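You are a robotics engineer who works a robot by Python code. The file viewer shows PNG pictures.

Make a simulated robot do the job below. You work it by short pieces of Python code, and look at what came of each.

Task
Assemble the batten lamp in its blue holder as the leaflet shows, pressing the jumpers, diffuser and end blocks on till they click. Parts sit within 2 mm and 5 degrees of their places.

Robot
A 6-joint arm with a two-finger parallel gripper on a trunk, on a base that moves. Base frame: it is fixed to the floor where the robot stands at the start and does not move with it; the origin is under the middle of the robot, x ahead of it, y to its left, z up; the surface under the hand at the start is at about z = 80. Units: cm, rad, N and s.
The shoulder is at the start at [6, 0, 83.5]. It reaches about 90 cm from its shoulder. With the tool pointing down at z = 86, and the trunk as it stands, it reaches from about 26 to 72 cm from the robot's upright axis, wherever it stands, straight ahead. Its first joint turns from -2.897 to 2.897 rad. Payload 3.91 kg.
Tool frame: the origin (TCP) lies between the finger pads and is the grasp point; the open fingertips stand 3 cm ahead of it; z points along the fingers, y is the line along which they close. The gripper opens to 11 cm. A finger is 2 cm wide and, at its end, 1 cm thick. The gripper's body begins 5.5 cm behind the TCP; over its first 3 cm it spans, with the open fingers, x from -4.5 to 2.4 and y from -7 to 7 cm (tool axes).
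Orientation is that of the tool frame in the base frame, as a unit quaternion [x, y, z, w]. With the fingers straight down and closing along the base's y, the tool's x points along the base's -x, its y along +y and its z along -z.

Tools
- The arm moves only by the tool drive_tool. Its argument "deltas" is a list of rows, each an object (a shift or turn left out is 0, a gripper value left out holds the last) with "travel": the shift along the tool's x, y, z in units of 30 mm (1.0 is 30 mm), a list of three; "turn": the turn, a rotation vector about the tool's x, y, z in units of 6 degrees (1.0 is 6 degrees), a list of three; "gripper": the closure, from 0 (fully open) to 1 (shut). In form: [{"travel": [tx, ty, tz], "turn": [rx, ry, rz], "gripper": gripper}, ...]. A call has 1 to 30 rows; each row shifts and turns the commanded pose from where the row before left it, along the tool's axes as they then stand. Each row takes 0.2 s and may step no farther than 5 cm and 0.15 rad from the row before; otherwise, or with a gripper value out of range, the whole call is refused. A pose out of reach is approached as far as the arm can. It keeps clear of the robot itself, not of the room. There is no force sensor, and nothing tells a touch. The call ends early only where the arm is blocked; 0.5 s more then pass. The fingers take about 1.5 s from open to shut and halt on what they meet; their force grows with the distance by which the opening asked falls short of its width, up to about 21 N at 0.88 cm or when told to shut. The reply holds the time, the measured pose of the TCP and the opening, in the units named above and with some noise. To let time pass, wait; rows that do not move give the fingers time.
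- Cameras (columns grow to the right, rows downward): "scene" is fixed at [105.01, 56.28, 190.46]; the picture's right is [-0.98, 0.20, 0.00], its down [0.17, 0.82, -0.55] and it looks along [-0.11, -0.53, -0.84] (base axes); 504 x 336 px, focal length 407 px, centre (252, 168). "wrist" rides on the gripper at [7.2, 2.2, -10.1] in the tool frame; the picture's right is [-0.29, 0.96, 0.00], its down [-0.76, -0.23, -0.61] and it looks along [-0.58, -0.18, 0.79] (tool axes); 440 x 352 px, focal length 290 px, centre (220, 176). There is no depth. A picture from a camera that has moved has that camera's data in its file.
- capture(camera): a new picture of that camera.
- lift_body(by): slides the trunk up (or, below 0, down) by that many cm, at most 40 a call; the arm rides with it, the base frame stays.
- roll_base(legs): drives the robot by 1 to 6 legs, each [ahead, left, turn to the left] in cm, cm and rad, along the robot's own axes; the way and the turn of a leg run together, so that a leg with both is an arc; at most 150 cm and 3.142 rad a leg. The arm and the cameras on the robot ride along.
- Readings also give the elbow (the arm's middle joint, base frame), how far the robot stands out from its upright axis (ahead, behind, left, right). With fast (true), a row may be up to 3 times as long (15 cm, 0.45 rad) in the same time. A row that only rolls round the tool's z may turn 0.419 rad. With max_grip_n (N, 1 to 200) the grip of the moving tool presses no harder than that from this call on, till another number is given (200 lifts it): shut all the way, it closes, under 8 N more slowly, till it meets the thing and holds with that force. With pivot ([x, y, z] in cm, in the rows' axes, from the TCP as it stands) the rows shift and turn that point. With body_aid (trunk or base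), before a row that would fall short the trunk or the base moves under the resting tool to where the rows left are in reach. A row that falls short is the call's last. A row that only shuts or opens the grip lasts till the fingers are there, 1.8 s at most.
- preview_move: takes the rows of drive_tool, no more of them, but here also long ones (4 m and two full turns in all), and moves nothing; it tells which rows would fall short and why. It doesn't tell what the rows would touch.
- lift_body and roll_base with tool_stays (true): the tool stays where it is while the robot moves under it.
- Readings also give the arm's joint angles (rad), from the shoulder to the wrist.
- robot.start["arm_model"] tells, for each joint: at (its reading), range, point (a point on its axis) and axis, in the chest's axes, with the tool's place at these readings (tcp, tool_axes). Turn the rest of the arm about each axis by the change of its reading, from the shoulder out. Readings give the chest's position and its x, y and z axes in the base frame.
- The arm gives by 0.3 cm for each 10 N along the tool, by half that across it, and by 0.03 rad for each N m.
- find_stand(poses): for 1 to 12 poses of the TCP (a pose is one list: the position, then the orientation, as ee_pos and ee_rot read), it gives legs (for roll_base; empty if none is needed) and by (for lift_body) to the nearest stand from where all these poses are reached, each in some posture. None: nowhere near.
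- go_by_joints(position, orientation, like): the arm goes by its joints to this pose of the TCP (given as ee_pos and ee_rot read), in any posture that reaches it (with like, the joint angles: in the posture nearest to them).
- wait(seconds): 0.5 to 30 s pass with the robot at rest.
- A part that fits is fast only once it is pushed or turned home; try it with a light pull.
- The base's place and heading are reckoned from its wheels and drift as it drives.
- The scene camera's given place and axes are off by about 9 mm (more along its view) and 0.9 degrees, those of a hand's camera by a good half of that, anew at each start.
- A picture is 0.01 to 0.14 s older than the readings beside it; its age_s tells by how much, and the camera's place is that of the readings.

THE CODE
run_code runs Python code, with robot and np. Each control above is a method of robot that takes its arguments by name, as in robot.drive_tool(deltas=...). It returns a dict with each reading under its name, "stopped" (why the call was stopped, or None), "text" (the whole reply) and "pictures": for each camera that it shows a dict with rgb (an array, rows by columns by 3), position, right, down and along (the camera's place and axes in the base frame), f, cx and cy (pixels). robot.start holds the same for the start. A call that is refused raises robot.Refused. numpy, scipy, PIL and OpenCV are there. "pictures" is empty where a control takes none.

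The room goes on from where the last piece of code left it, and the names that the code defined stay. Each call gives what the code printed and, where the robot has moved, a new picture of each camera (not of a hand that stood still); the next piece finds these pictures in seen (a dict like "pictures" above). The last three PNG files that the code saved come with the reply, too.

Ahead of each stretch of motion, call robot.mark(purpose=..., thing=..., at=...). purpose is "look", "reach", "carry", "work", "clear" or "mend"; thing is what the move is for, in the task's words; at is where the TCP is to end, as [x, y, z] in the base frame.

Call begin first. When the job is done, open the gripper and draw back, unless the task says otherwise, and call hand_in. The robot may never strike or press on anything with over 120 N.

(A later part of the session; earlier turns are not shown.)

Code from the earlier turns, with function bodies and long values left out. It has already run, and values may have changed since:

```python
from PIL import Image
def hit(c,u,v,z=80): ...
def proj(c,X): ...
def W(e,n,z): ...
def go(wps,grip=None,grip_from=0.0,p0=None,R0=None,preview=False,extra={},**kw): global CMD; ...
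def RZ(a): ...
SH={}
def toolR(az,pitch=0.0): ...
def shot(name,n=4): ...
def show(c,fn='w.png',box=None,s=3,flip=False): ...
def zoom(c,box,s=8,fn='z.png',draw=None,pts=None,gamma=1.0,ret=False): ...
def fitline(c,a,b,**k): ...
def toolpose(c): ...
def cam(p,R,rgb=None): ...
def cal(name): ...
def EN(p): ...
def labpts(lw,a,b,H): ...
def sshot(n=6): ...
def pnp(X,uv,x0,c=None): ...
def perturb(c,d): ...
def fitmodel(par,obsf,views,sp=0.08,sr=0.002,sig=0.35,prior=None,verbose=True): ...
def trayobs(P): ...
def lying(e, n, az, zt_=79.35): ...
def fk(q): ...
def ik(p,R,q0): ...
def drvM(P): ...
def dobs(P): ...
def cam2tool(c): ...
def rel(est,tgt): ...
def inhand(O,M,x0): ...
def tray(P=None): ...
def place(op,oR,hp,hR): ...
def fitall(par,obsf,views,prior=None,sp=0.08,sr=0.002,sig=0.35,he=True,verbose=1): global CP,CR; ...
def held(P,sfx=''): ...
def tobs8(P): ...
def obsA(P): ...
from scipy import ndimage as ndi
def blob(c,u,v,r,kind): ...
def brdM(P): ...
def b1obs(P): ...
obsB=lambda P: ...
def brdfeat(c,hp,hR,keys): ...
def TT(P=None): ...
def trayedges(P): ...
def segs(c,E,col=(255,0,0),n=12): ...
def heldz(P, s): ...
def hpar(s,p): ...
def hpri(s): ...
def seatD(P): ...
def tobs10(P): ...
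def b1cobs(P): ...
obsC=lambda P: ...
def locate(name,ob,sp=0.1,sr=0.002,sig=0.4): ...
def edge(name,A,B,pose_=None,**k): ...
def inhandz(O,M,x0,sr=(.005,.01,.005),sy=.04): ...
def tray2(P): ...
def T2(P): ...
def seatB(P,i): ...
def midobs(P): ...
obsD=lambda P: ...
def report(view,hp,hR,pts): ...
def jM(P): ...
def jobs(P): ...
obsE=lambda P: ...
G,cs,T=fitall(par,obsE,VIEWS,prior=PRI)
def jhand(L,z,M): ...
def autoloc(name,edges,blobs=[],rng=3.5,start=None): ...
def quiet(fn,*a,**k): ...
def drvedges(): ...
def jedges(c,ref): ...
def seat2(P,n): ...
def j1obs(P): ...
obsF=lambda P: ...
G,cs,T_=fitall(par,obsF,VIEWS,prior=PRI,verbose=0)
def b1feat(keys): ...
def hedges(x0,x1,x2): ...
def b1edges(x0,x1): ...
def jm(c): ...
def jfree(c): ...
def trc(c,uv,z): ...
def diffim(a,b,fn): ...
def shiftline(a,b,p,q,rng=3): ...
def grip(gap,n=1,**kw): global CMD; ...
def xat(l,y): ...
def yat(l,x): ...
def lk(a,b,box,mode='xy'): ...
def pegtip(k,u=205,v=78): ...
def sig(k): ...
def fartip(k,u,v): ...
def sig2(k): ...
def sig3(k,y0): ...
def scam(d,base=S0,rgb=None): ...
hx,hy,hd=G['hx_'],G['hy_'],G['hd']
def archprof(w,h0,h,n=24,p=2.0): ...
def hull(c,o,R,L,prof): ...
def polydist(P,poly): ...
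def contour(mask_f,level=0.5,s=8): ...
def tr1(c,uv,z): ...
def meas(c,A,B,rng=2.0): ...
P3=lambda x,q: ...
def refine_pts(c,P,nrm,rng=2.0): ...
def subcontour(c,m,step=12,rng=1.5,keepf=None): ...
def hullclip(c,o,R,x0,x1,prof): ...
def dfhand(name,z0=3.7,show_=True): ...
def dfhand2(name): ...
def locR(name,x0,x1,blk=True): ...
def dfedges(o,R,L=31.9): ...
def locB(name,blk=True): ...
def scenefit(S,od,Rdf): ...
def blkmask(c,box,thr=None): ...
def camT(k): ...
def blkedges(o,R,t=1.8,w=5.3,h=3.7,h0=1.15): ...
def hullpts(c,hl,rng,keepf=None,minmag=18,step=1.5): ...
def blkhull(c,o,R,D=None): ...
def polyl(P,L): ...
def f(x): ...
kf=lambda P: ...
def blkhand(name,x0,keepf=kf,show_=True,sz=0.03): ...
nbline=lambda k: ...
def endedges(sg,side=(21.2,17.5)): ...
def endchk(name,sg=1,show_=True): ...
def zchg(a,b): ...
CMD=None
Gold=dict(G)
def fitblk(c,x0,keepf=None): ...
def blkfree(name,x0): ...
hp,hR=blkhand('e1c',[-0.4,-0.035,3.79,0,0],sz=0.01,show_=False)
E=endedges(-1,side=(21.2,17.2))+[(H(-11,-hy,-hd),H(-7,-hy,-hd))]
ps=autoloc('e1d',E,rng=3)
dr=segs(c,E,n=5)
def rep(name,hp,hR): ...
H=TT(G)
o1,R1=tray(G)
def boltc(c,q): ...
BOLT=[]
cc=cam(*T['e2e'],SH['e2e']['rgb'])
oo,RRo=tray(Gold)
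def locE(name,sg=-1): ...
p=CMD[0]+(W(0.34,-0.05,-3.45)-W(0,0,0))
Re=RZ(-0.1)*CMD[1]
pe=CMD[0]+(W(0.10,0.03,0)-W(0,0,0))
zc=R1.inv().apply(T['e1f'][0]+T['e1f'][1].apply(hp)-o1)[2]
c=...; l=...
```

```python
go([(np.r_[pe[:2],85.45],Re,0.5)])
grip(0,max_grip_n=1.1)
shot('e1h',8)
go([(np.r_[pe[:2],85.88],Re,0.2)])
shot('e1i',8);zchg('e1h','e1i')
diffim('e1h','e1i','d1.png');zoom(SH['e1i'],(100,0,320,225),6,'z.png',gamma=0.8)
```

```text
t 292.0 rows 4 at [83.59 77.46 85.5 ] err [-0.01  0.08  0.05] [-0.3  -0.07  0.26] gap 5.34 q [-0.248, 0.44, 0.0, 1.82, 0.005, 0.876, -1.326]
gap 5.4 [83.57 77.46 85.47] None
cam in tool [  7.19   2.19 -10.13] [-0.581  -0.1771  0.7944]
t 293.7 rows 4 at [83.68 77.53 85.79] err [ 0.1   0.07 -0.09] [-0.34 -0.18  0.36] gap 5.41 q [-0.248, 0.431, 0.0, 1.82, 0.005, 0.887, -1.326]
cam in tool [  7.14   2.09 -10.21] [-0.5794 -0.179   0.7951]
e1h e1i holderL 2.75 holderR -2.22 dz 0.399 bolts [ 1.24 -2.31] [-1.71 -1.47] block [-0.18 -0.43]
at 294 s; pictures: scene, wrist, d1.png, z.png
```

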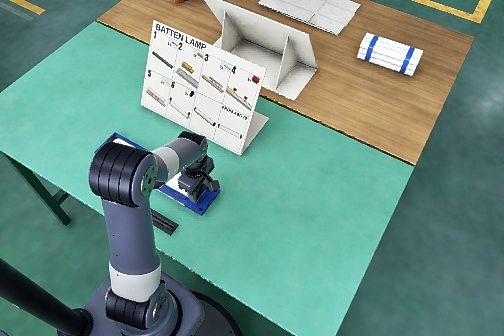

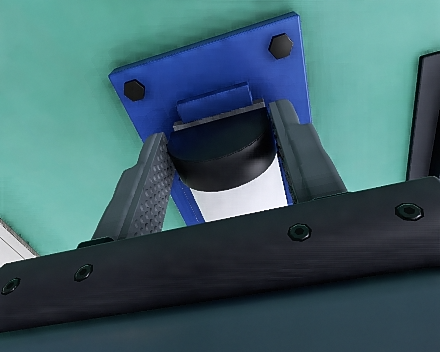

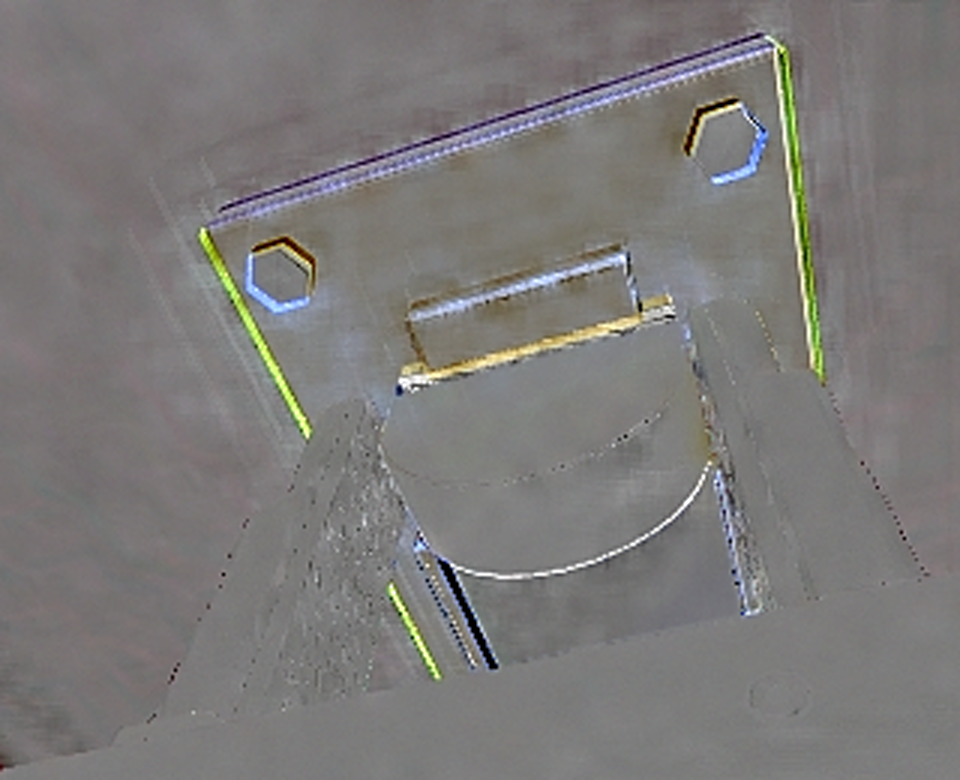

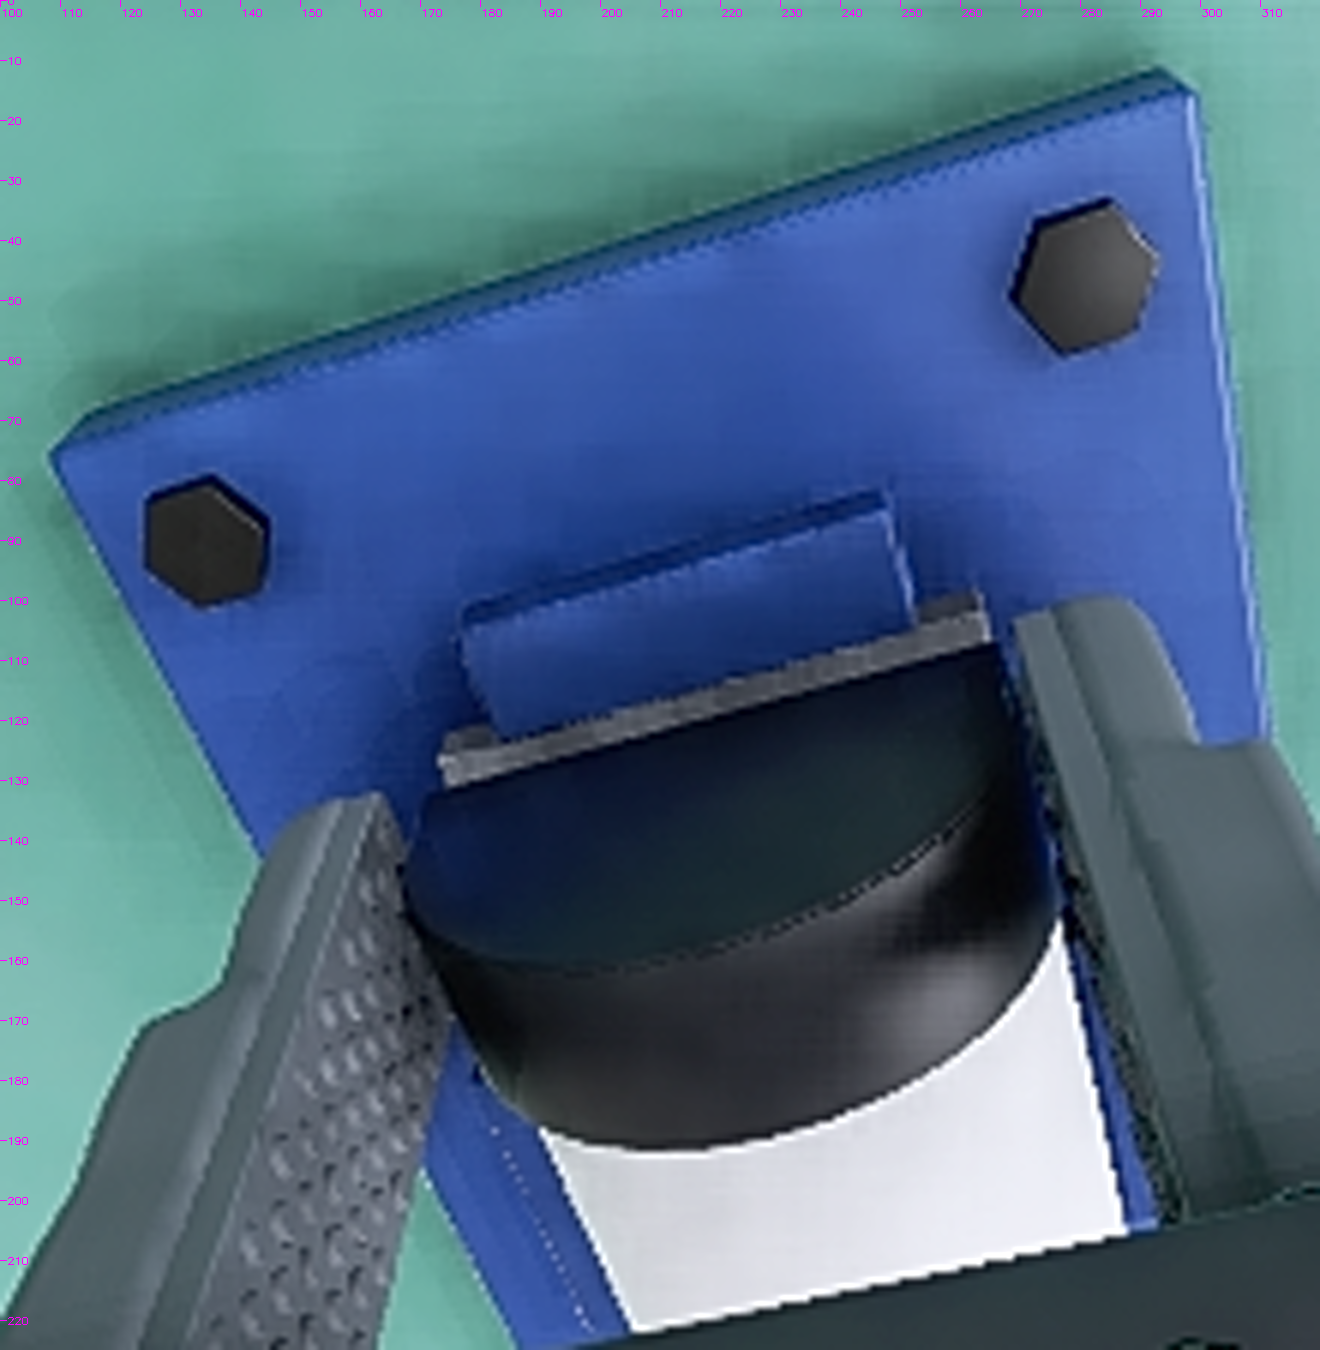

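```python
robot.mark(purpose='mend',thing='end block',at=list(W(83.65,77.45,85.45)))
grip(0,max_grip_n=200)
go([(np.r_[pe[:2],90.3],Re,1.8)])
shot('e1j',8);c,l=locE('e1j')
hp,hR=blkhand('e1j',[-0.43,-0.035,3.82,0,0],keepf=lambda P:(P[:,0]>176)&(P[:,0]<252)&((P[:,1]<135)|(P[:,0]>215)),sz=0.02,show_=False)
go([(np.r_[pe[:2],86.7],Re,1.3)])
shot('e1k',8);c,l=locE('e1k');zoom(c,(100,0,320,225),6,'z.png',gamma=0.8)
```

```text
gap 5.34 [83.75 77.59 85.89] None
t 295.5 rows 4 at [83.83 77.47 90.31] err [ 0.17 -0.08  0.01] [-0.2  -0.11  0.36] gap 5.34 q [-0.25, 0.347, 0.0, 1.766, 0.003, 1.023, -1.325]
cam in tool [  7.31   2.28 -10.02] [-0.5832 -0.1796  0.7922]
tray end [-18.012   2.199] [-17.985  -2.201]
e1j block in holder frame [-17.016  -0.06    4.936] [-0.1  -0.26  0.2 ]
e1j xyz [-0.474 -0.041  3.819] yaw 0.06 pitch 0.09 58 0.1037356707606536
t 296.9 rows 5 at [83.73 77.52 86.59] err [ 0.13  0.02 -0.11] [-0.2  -0.11  0.36] gap 5.34 q [-0.25, 0.415, 0.0, 1.81, 0.003, 0.915, -1.325]
cam in tool [  7.15   2.12 -10.1 ] [-0.5821 -0.1789  0.7931]
tray end [-18.023   2.199] [-17.977  -2.203]
e1k block in holder frame [-16.994  -0.023   1.363] [-0.09 -0.06 -0.04]
at 297 s; pictures: scene, wrist, z.png
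```

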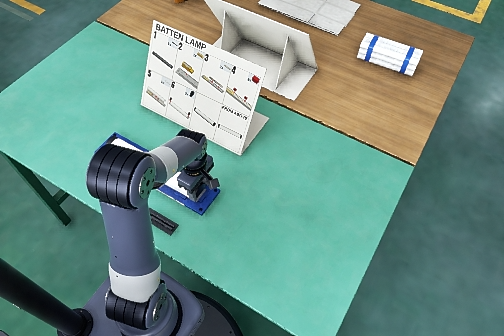

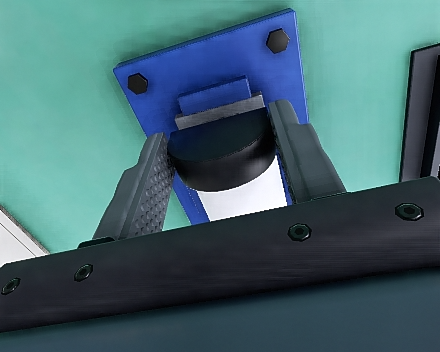

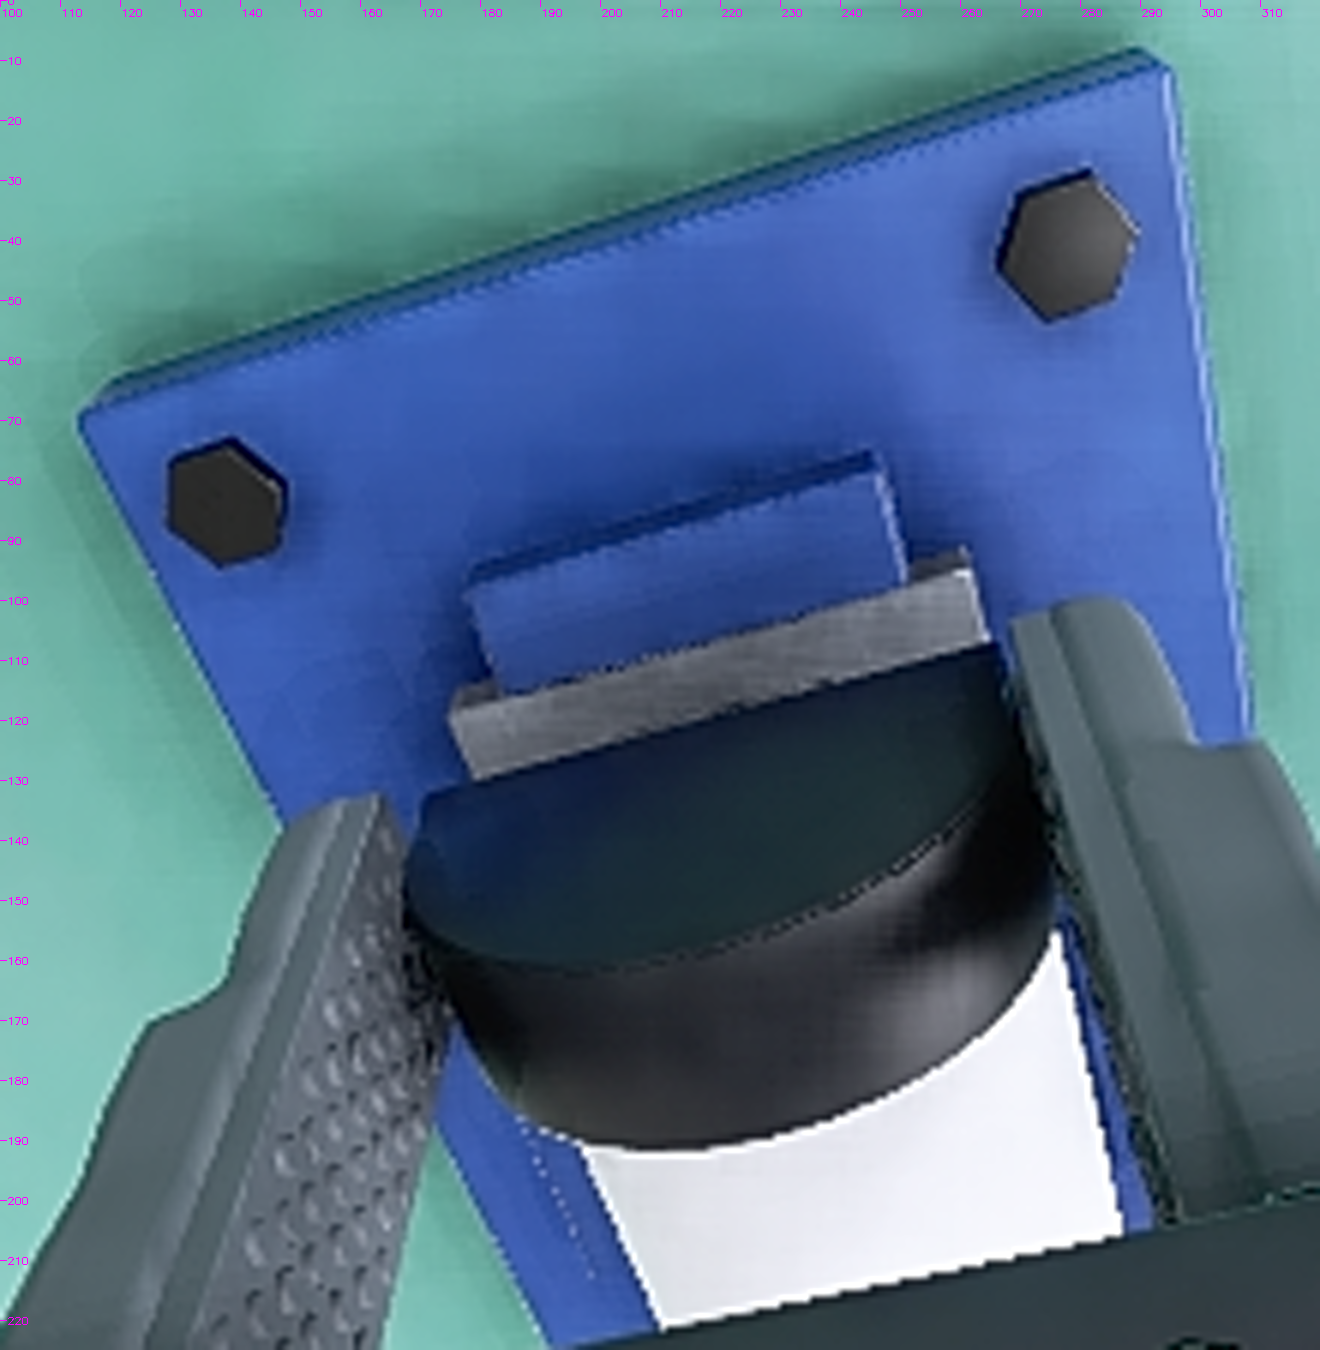

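```python
def strip(name):
    c=SH[name];nb=fitline(c,(180,129.8),(256,109.4),rng=1.3,trim=1,step=1,sign=-1) if False else fitline(c,(180,129.8),(256,109.4),rng=1.0,trim=1,step=1)
    return yat(nb,217)
def tr_rel(a,b): print(a,b,'tray corner L',lk(a,b,(168,119,183,131)),'R',lk(a,b,(252,97,268,108)),'blue blk',lk(a,b,(236,78,256,92)),'diffL',lk(a,b,((193,196),(203,218),3),'x'),'block',lk(a,b,(205,180,255,195)))
go([(np.r_[pe[:2],85.55],Re,0.3)])
shot('e1l',8);c,l=locE('e1l')
go([(np.r_[pe[:2],84.5],Re,0.25)])
shot('e1m',8);c,l=locE('e1m');zchg('e1l','e1m');tr_rel('e1l','e1m')
Image.fromarray(np.vstack([zoom(SH[k],(160,75,280,140),11,ret=True,gamma=0.6) for k in ('e1l','e1m')])).save('z.png')
Image.fromarray(np.vstack([zoom(SH[k],(160,75,280,140),11,ret=True,gamma=0.6) for k in ('e1g','e2g')])).save('z2.png')
```

```text
t 298.4 rows 6 at [83.68 77.47 85.72] err [0.06 0.02 0.17] [-0.3  -0.07  0.36] gap 5.34 q [-0.25, 0.436, 0.0, 1.819, 0.003, 0.881, -1.325]
cam in tool [  7.17   1.96 -10.15] [-0.5799 -0.1781  0.7949]
tray end [-18.014   2.199] [-17.981  -2.202]
e1l block in holder frame [-17.027  -0.08    0.302] [-0.13 -0.06 -0.03]
t 299.7 rows 6 at [83.71 77.47 85.44] err [0.08 0.   0.94] [-0.56 -0.09  0.26] gap 5.35 q [-0.248, 0.442, 0.0, 1.822, 0.007, 0.871, -1.328]
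cam in tool [  7.28   2.2  -10.18] [-0.5812 -0.1777  0.7941]
tray end [-17.888   2.203] [-17.87   -2.218]
e1m block in holder frame [-17.044  -0.029   0.181] [-0.33 -0.27 -0.11]
e1l e1m holderL -1.95 holderR -0.49 dz -0.117 bolts [-1.21  1.49] [-0.63  1.27] block [0.14 0.15]
e1l e1m tray corner L [-1.17  1.01] R [-1.04  0.68] blue blk [-0.56  1.37] diffL [-1.49] block [0.21 0.13]
at 300 s; pictures: scene, wrist, z.png, z2.png
```

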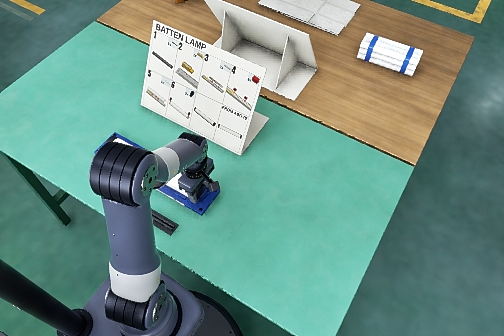

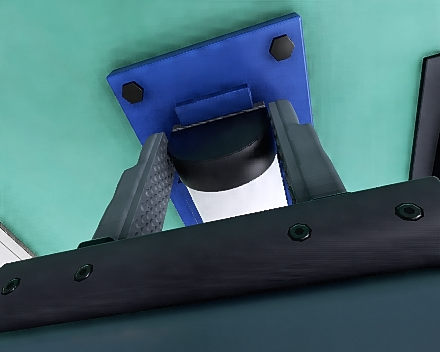

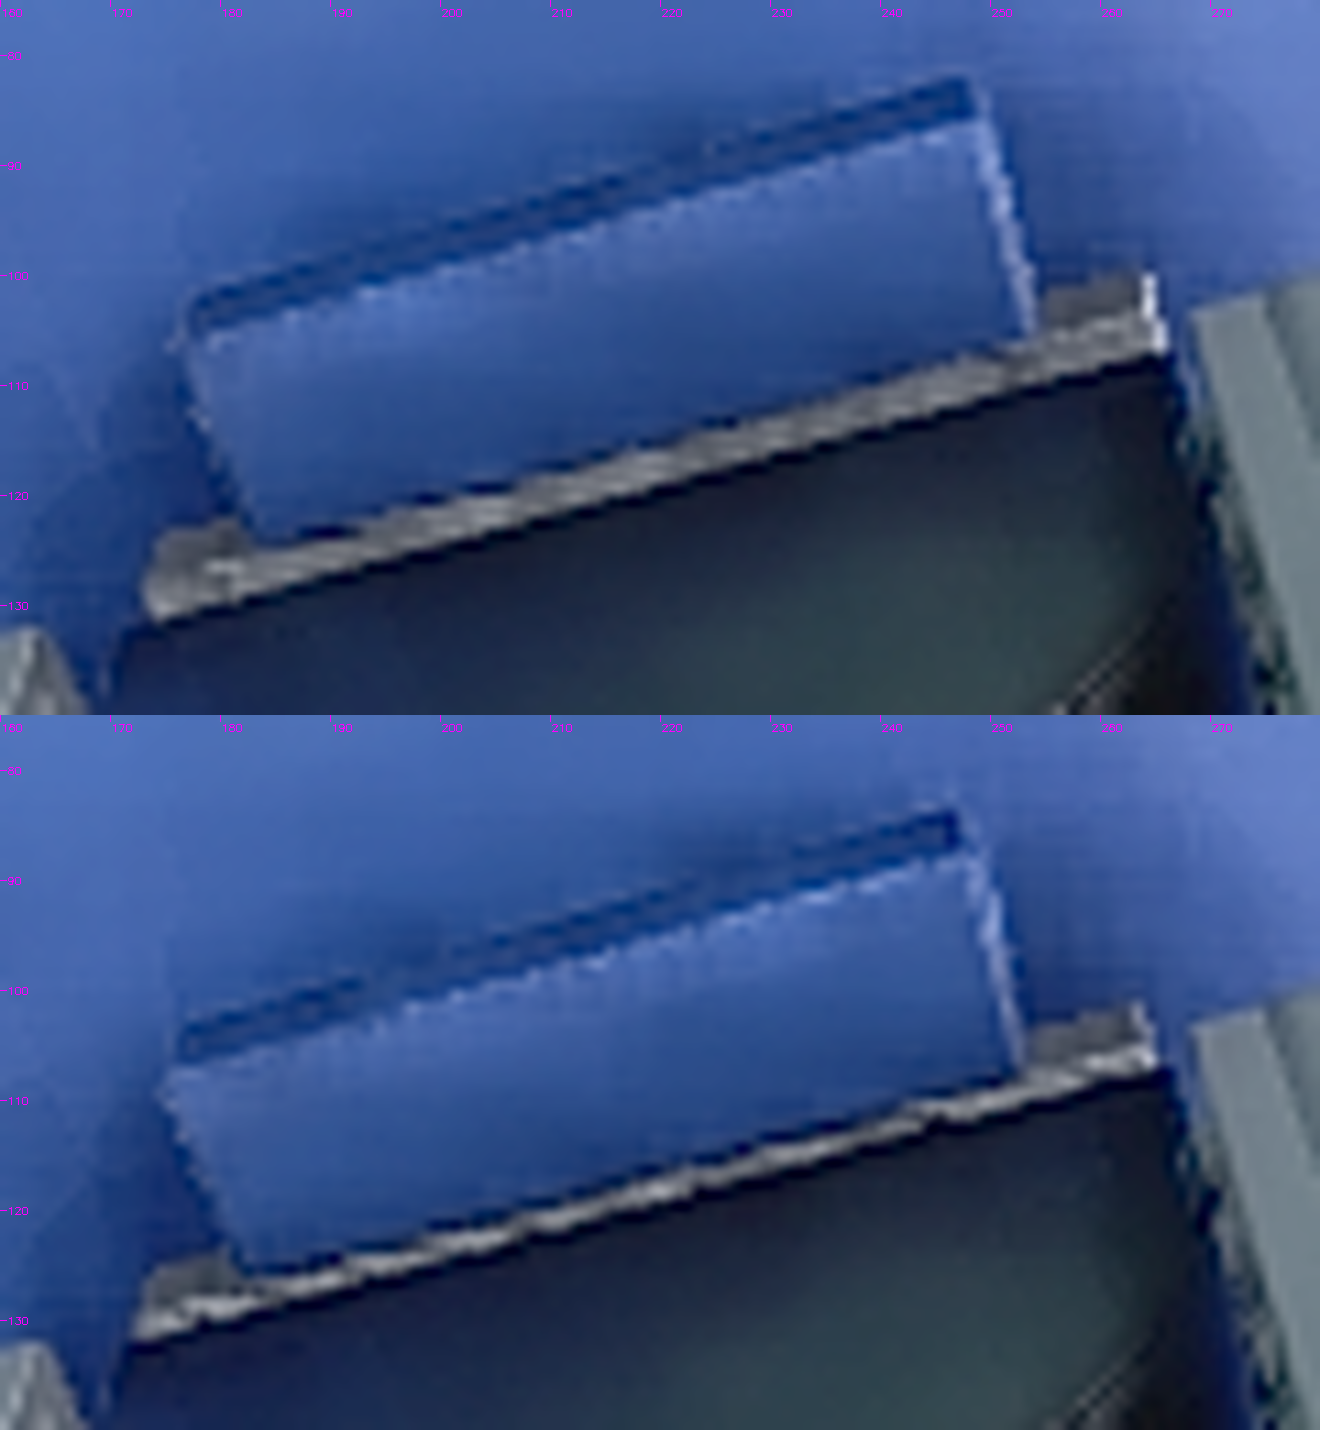

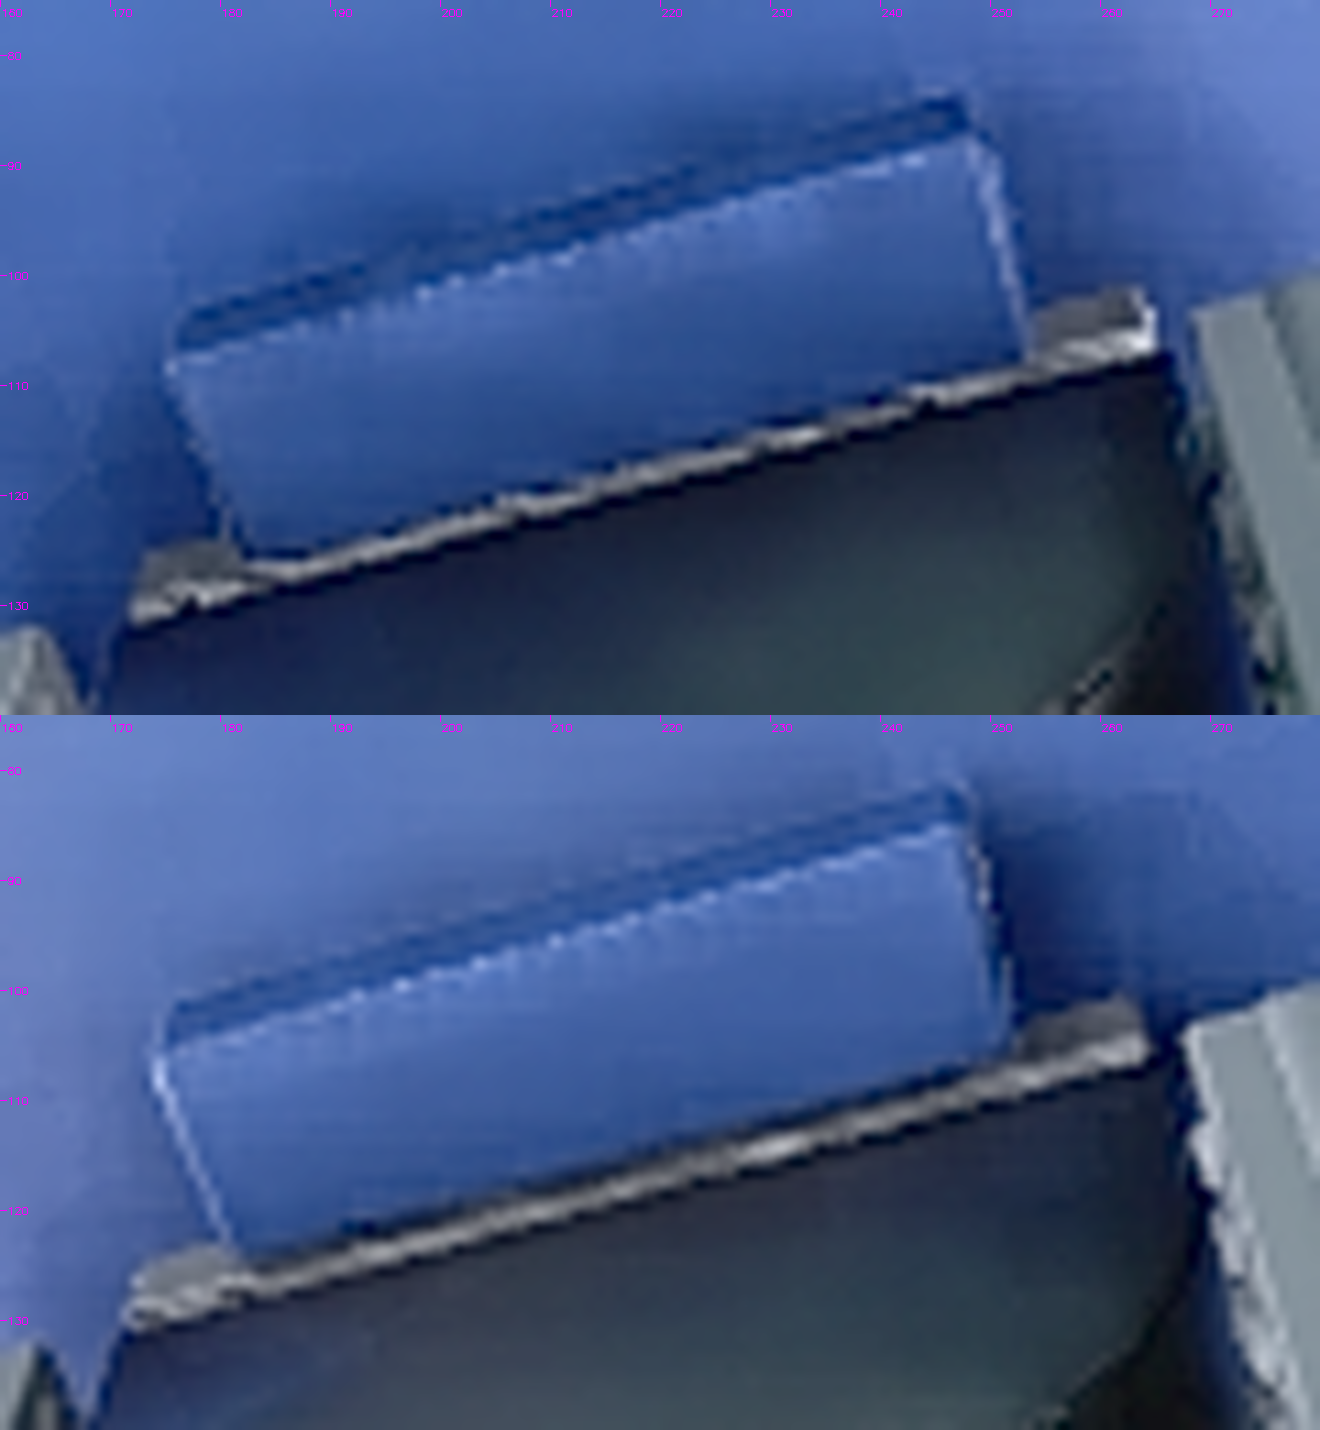

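```python
robot.mark(purpose='work',thing='end block',at=list(W(83.7,77.47,85.7)))
go([(np.r_[pe[:2],85.5],Re,0.5)])
grip(0,max_grip_n=1)
shot('e1n',8);zchg('e1m','e1n');tr_rel('e1m','e1n')
go([(np.r_[pe[:2],85.78],Re,0.05)])
shot('e1o',8);zchg('e1n','e1o');tr_rel('e1n','e1o')
Image.fromarray(np.vstack([zoom(SH[k],(160,75,280,140),11,ret=True,gamma=0.6) for k in ('e1n','e1o')])).save('z.png')
```

```text
t 301.3 rows 4 at [83.72 77.46 85.43] err [ 0.08 -0.01 -0.07] [-0.56 -0.09  0.15] gap 5.34 q [-0.248, 0.438, 0.0, 1.826, 0.005, 0.873, -1.326]
gap 5.41 [83.73 77.45 85.4 ] None
cam in tool [  7.38   2.14 -10.24] [-0.5841 -0.1756  0.7925]
e1m e1n holderL -0.5 holderR -0.07 dz -0.035 bolts [-0.29  0.42] [-0.06  0.19] block [0.1  0.52]
e1m e1n tray corner L [0.18 0.2 ] R [0.13 0.17] blue blk [-0.3   0.16] diffL [-0.32] block [0.1  0.51]
t 303.6 rows 8 at [83.69 77.46 85.5 ] err [ 0.06  0.01 -0.28] [ 0.06 -0.09  0.15] gap 5.41 q [-0.251, 0.442, 0.0, 1.817, 0.0, 0.883, -1.319]
cam in tool [  7.06   2.11 -10.14] [-0.582  -0.1775  0.7936]
e1n e1o holderL 0.93 holderR 0.36 dz 0.046 bolts [ 0.57 -1.07] [ 0.38 -1.15] block [-0.06  0.29]
e1n e1o tray corner L [0.48 0.08] R [0.09 0.03] blue blk [ 0.09 -1.08] diffL [-0.15] block [-0.14  0.32]
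at 304 s; pictures: scene, wrist, z.png
```

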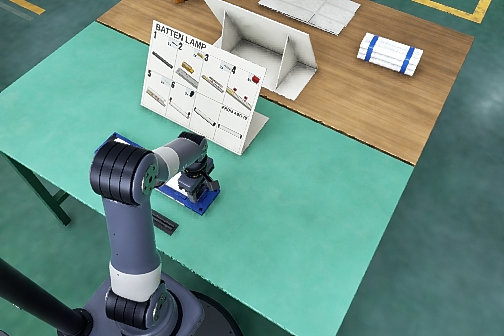

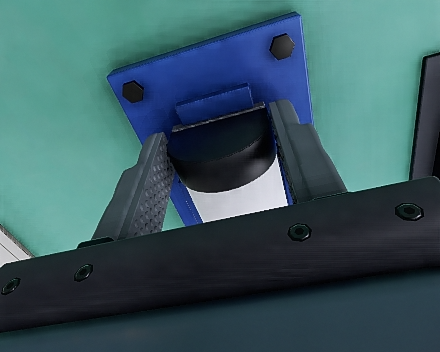

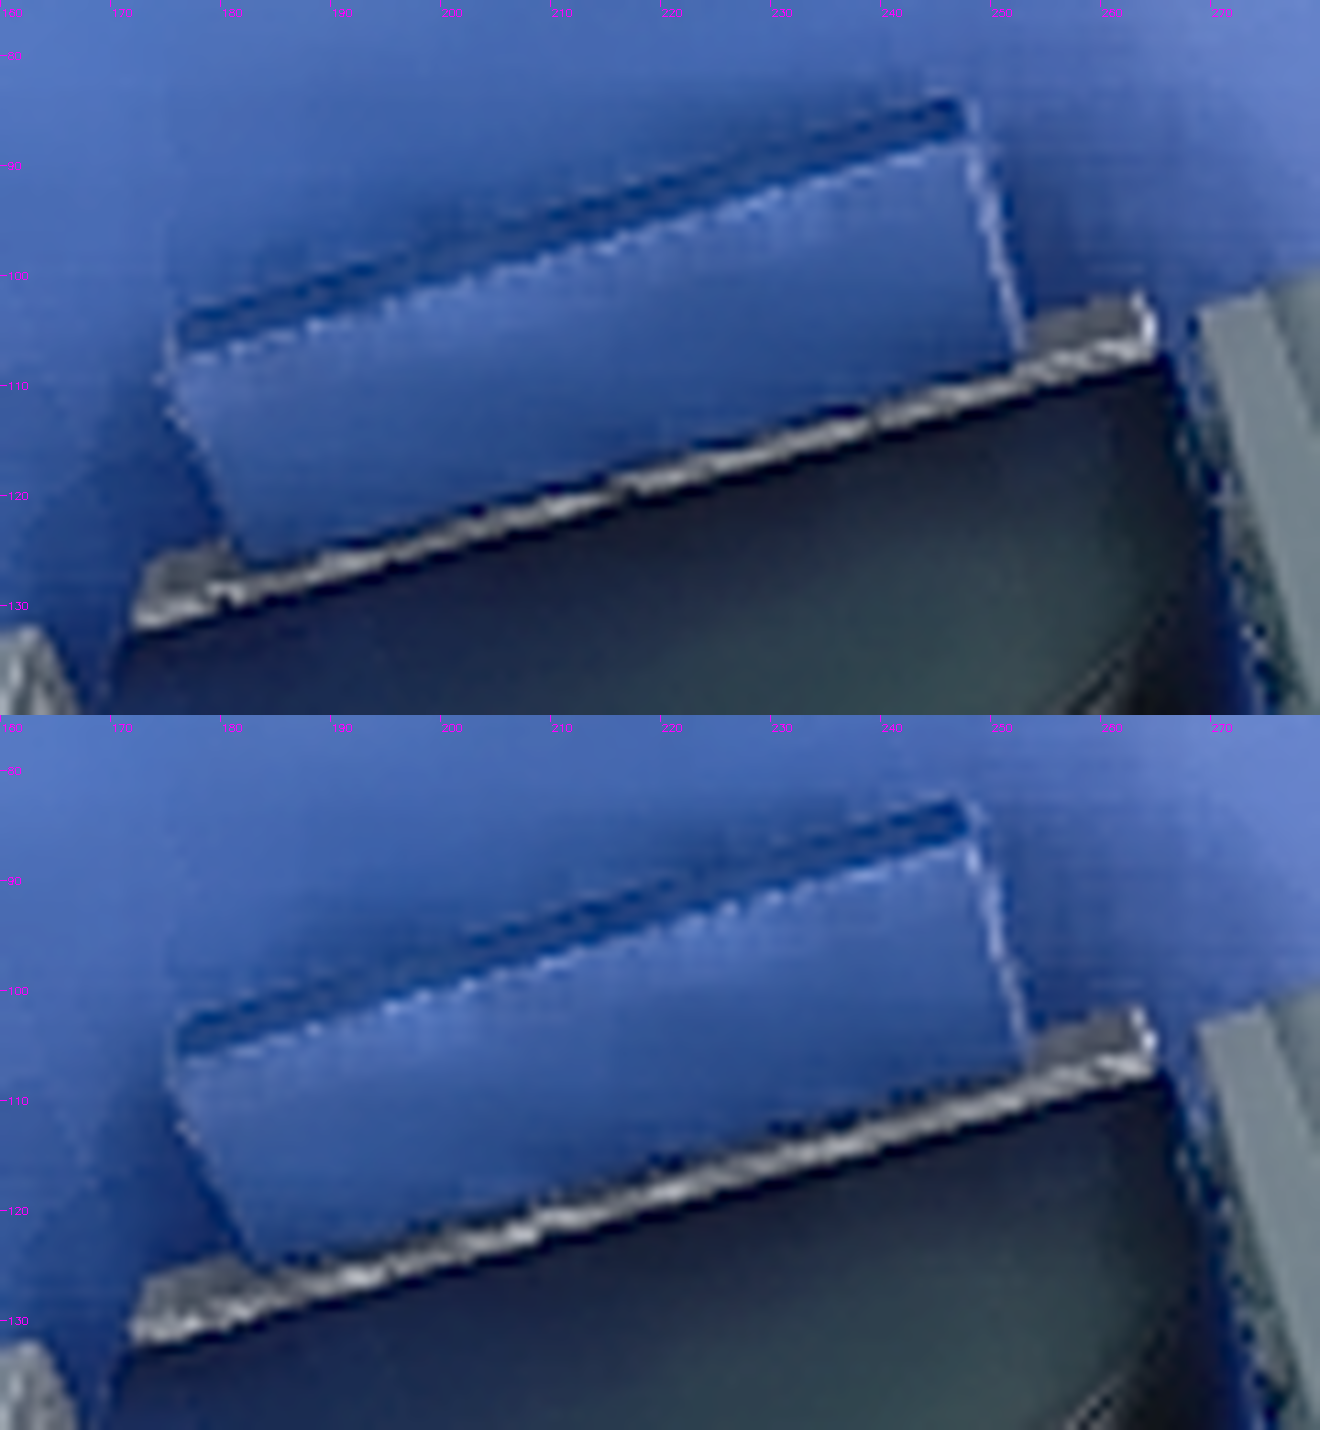

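```python
go([(np.r_[pe[:2],85.95],Re,0.05)])
shot('e1p',8);zchg('e1n','e1p');tr_rel('e1n','e1p')
Image.fromarray(np.vstack([zoom(SH[k],(160,75,280,140),11,ret=True,gamma=0.6) for k in ('e1n','e1p')])).save('z.png')
```

```text
t 304.8 rows 5 at [83.9  77.56 85.78] err [ 0.28 -0.06 -0.17] [-0.05 -0.05  0.15] gap 5.41 q [-0.251, 0.436, 0.0, 1.815, 0.0, 0.89, -1.319]
cam in tool [  7.24   2.2  -10.05] [-0.5813 -0.1761  0.7943]
e1n e1p holderL 2.85 holderR -0.8 dz 0.293 bolts [ 1.16 -2.99] [-0.76 -2.75] block [-0.05 -0.12]
e1n e1p tray corner L [ 1.37 -1.25] R [-0.3  -0.15] blue blk [-0.51 -3.09] diffL [0.22] block [-0.06 -0.12]
at 305 s; pictures: scene, wrist, z.png
```

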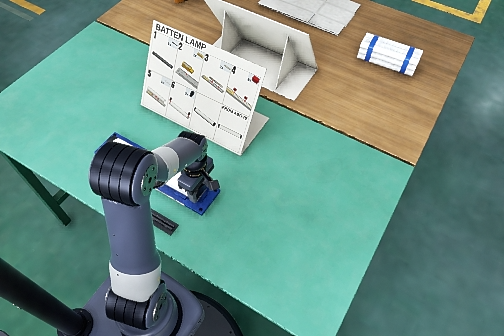

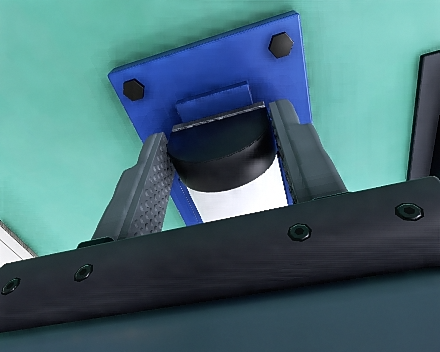

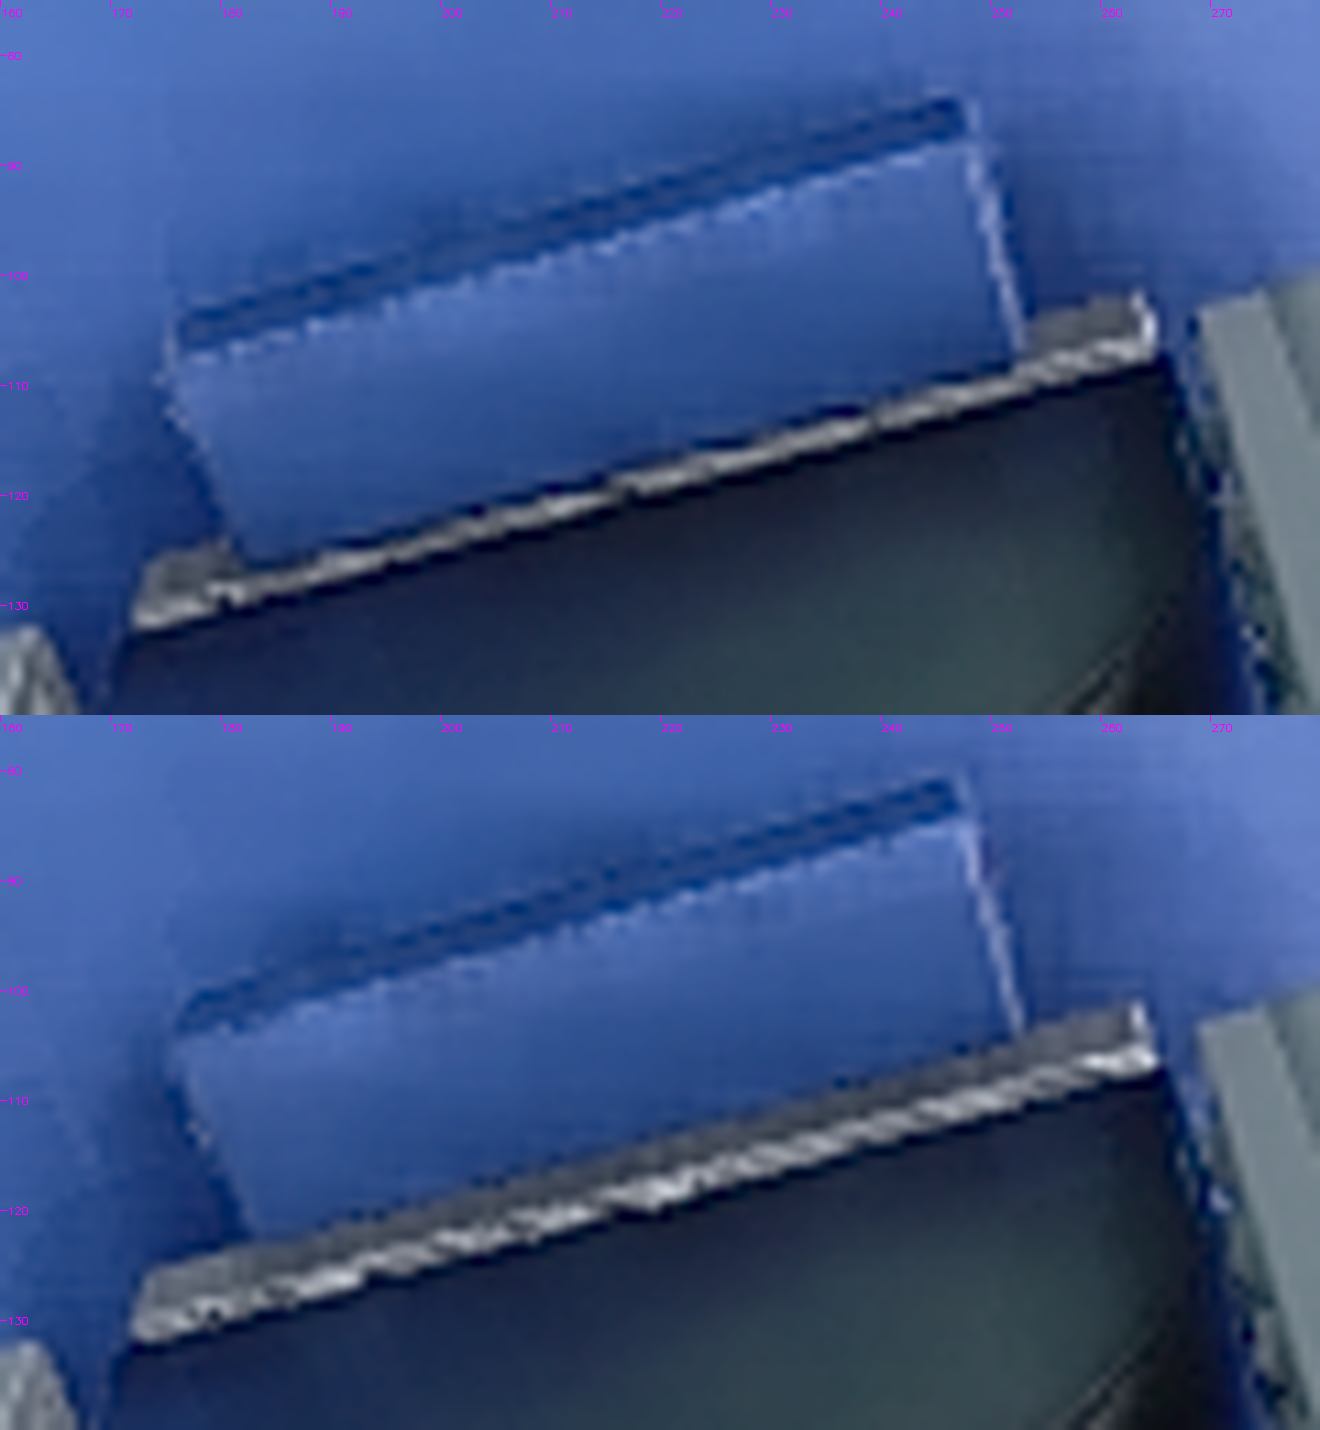

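```python
robot.mark(purpose='clear',thing='end block',at=list(W(72,82,100)))
go([(np.r_[pe[:2],85.35],Re,0.2)])
grip(6.6,max_grip_n=200)
shot('e1q',8);zchg('e1n','e1q');c,l=locE('e1q')
Image.fromarray(np.vstack([zoom(SH[k],(160,75,280,140),11,ret=True,gamma=0.6) for k in ('e1n','e1q')])).save('z.png')
```

```text
t 306.2 rows 5 at [83.82 77.51 85.42] err [ 0.19 -0.04  0.07] [-0.2  -0.11  0.15] gap 5.37 q [-0.251, 0.443, 0.0, 1.82, 0.002, 0.876, -1.321]
gap 6.59 [83.76 77.44 85.22] None
cam in tool [  7.21   2.24 -10.08] [-0.5828 -0.1765  0.7932]
e1n e1q holderL -1.86 holderR 1.51 dz -0.271 bolts [-1.5   0.42] [ 1.17 -0.32] block [-0.3   3.29]
tray end [-17.958   2.201] [-17.918  -2.211]
e1q block in holder frame [-16.978  -0.056  -0.12 ] [-0.    0.06 -0.09]
at 307 s; pictures: scene, wrist, z.png
```

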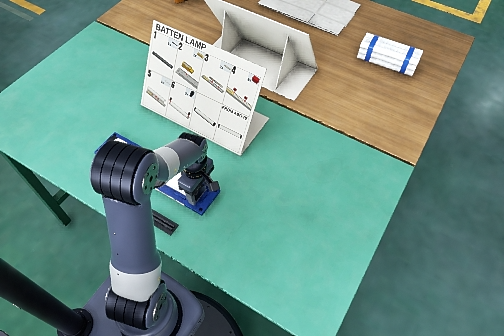

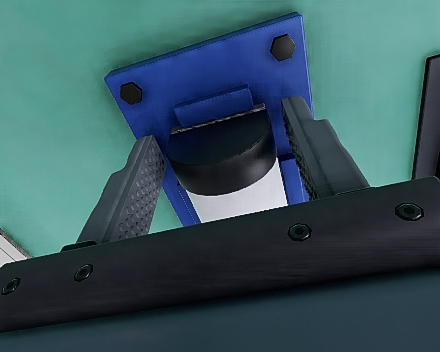

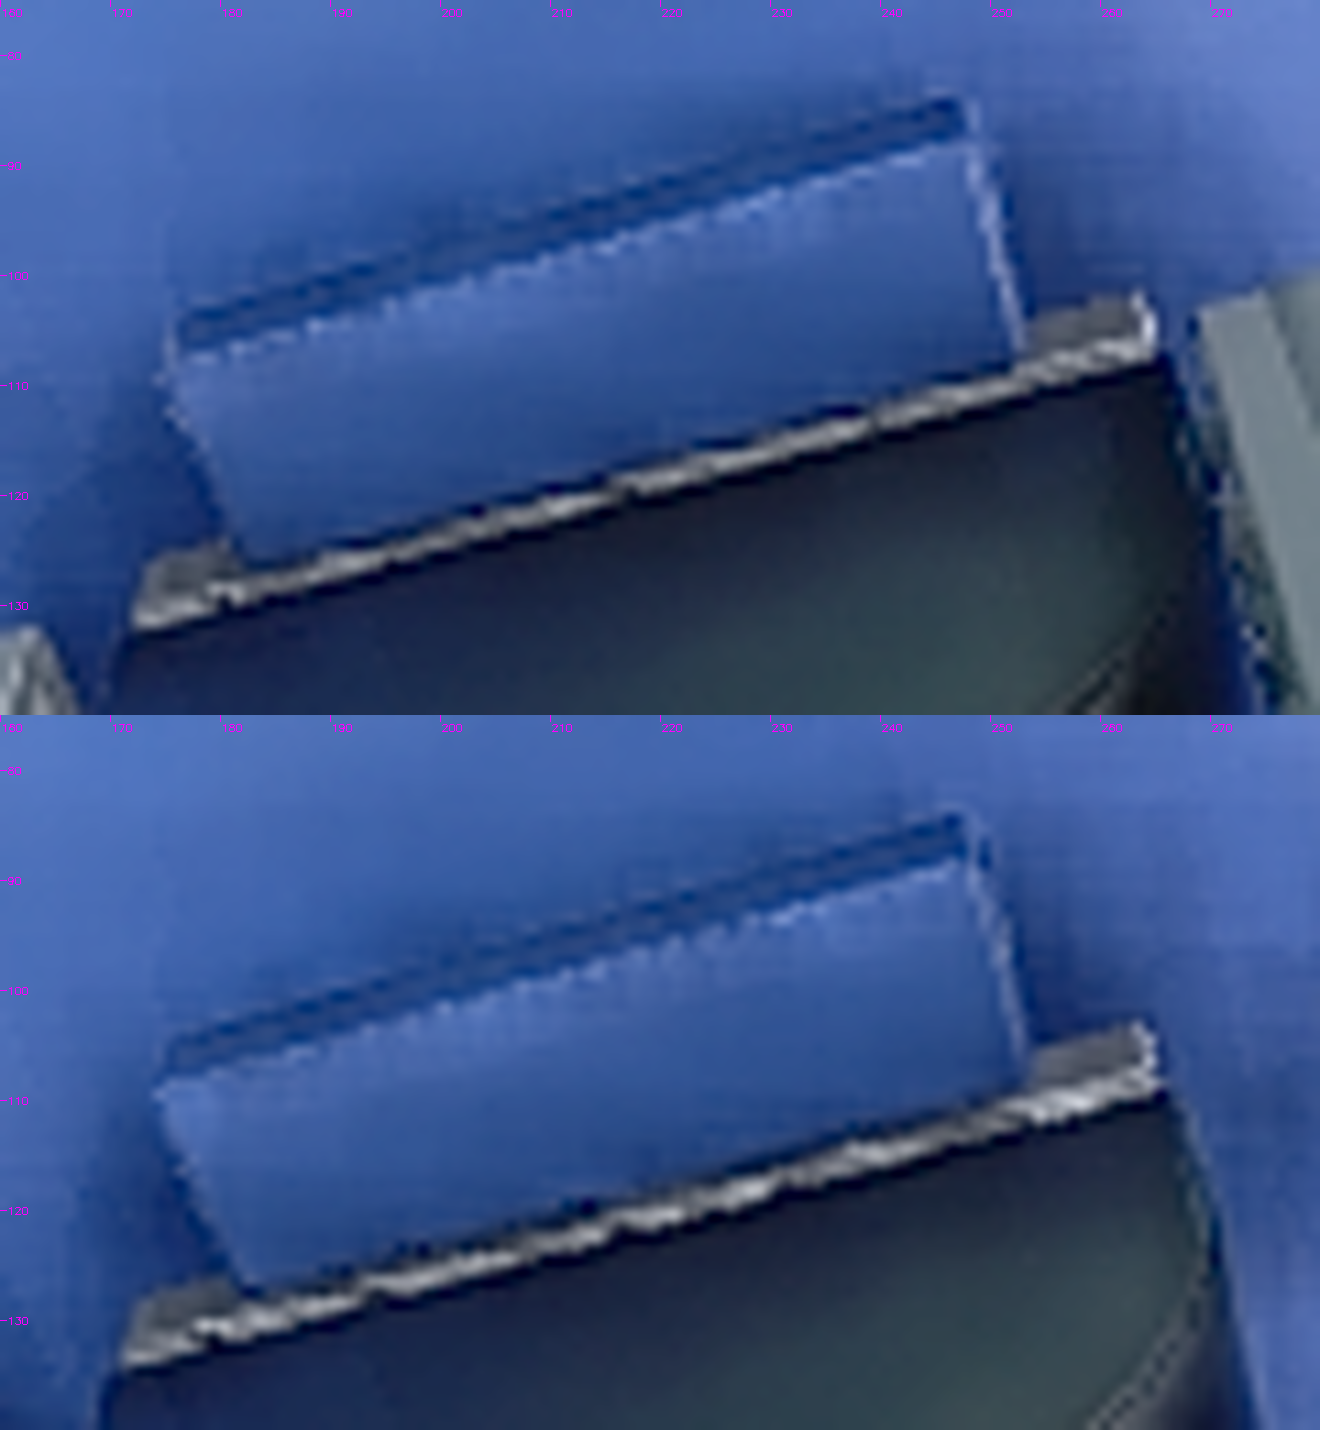

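```python
go([(np.r_[pe[:2],91.5],Re,2.8),(W(71,79,102),toolR(0,20))],grip=0.0,grip_from=0.4,blend=2.5)
c=shot('fin',8);show(c,'w.png',s=3)
S=sshot(12);show(S,'s.png',s=3)
```

```text
t 309.0 rows 8 at [ 71.26  79.16 101.74] err [ 0.3  -0.06 -0.26] [-0.3  -0.08  0.1 ] gap 11.0 q [0.298, 0.187, 0.0, 1.623, 0.339, 1.449, -1.939]
cam in tool [  7.4    2.03 -10.22] [-0.5807 -0.1729  0.7956]
at 309 s; pictures: scene, wrist, w.png, s.png
```

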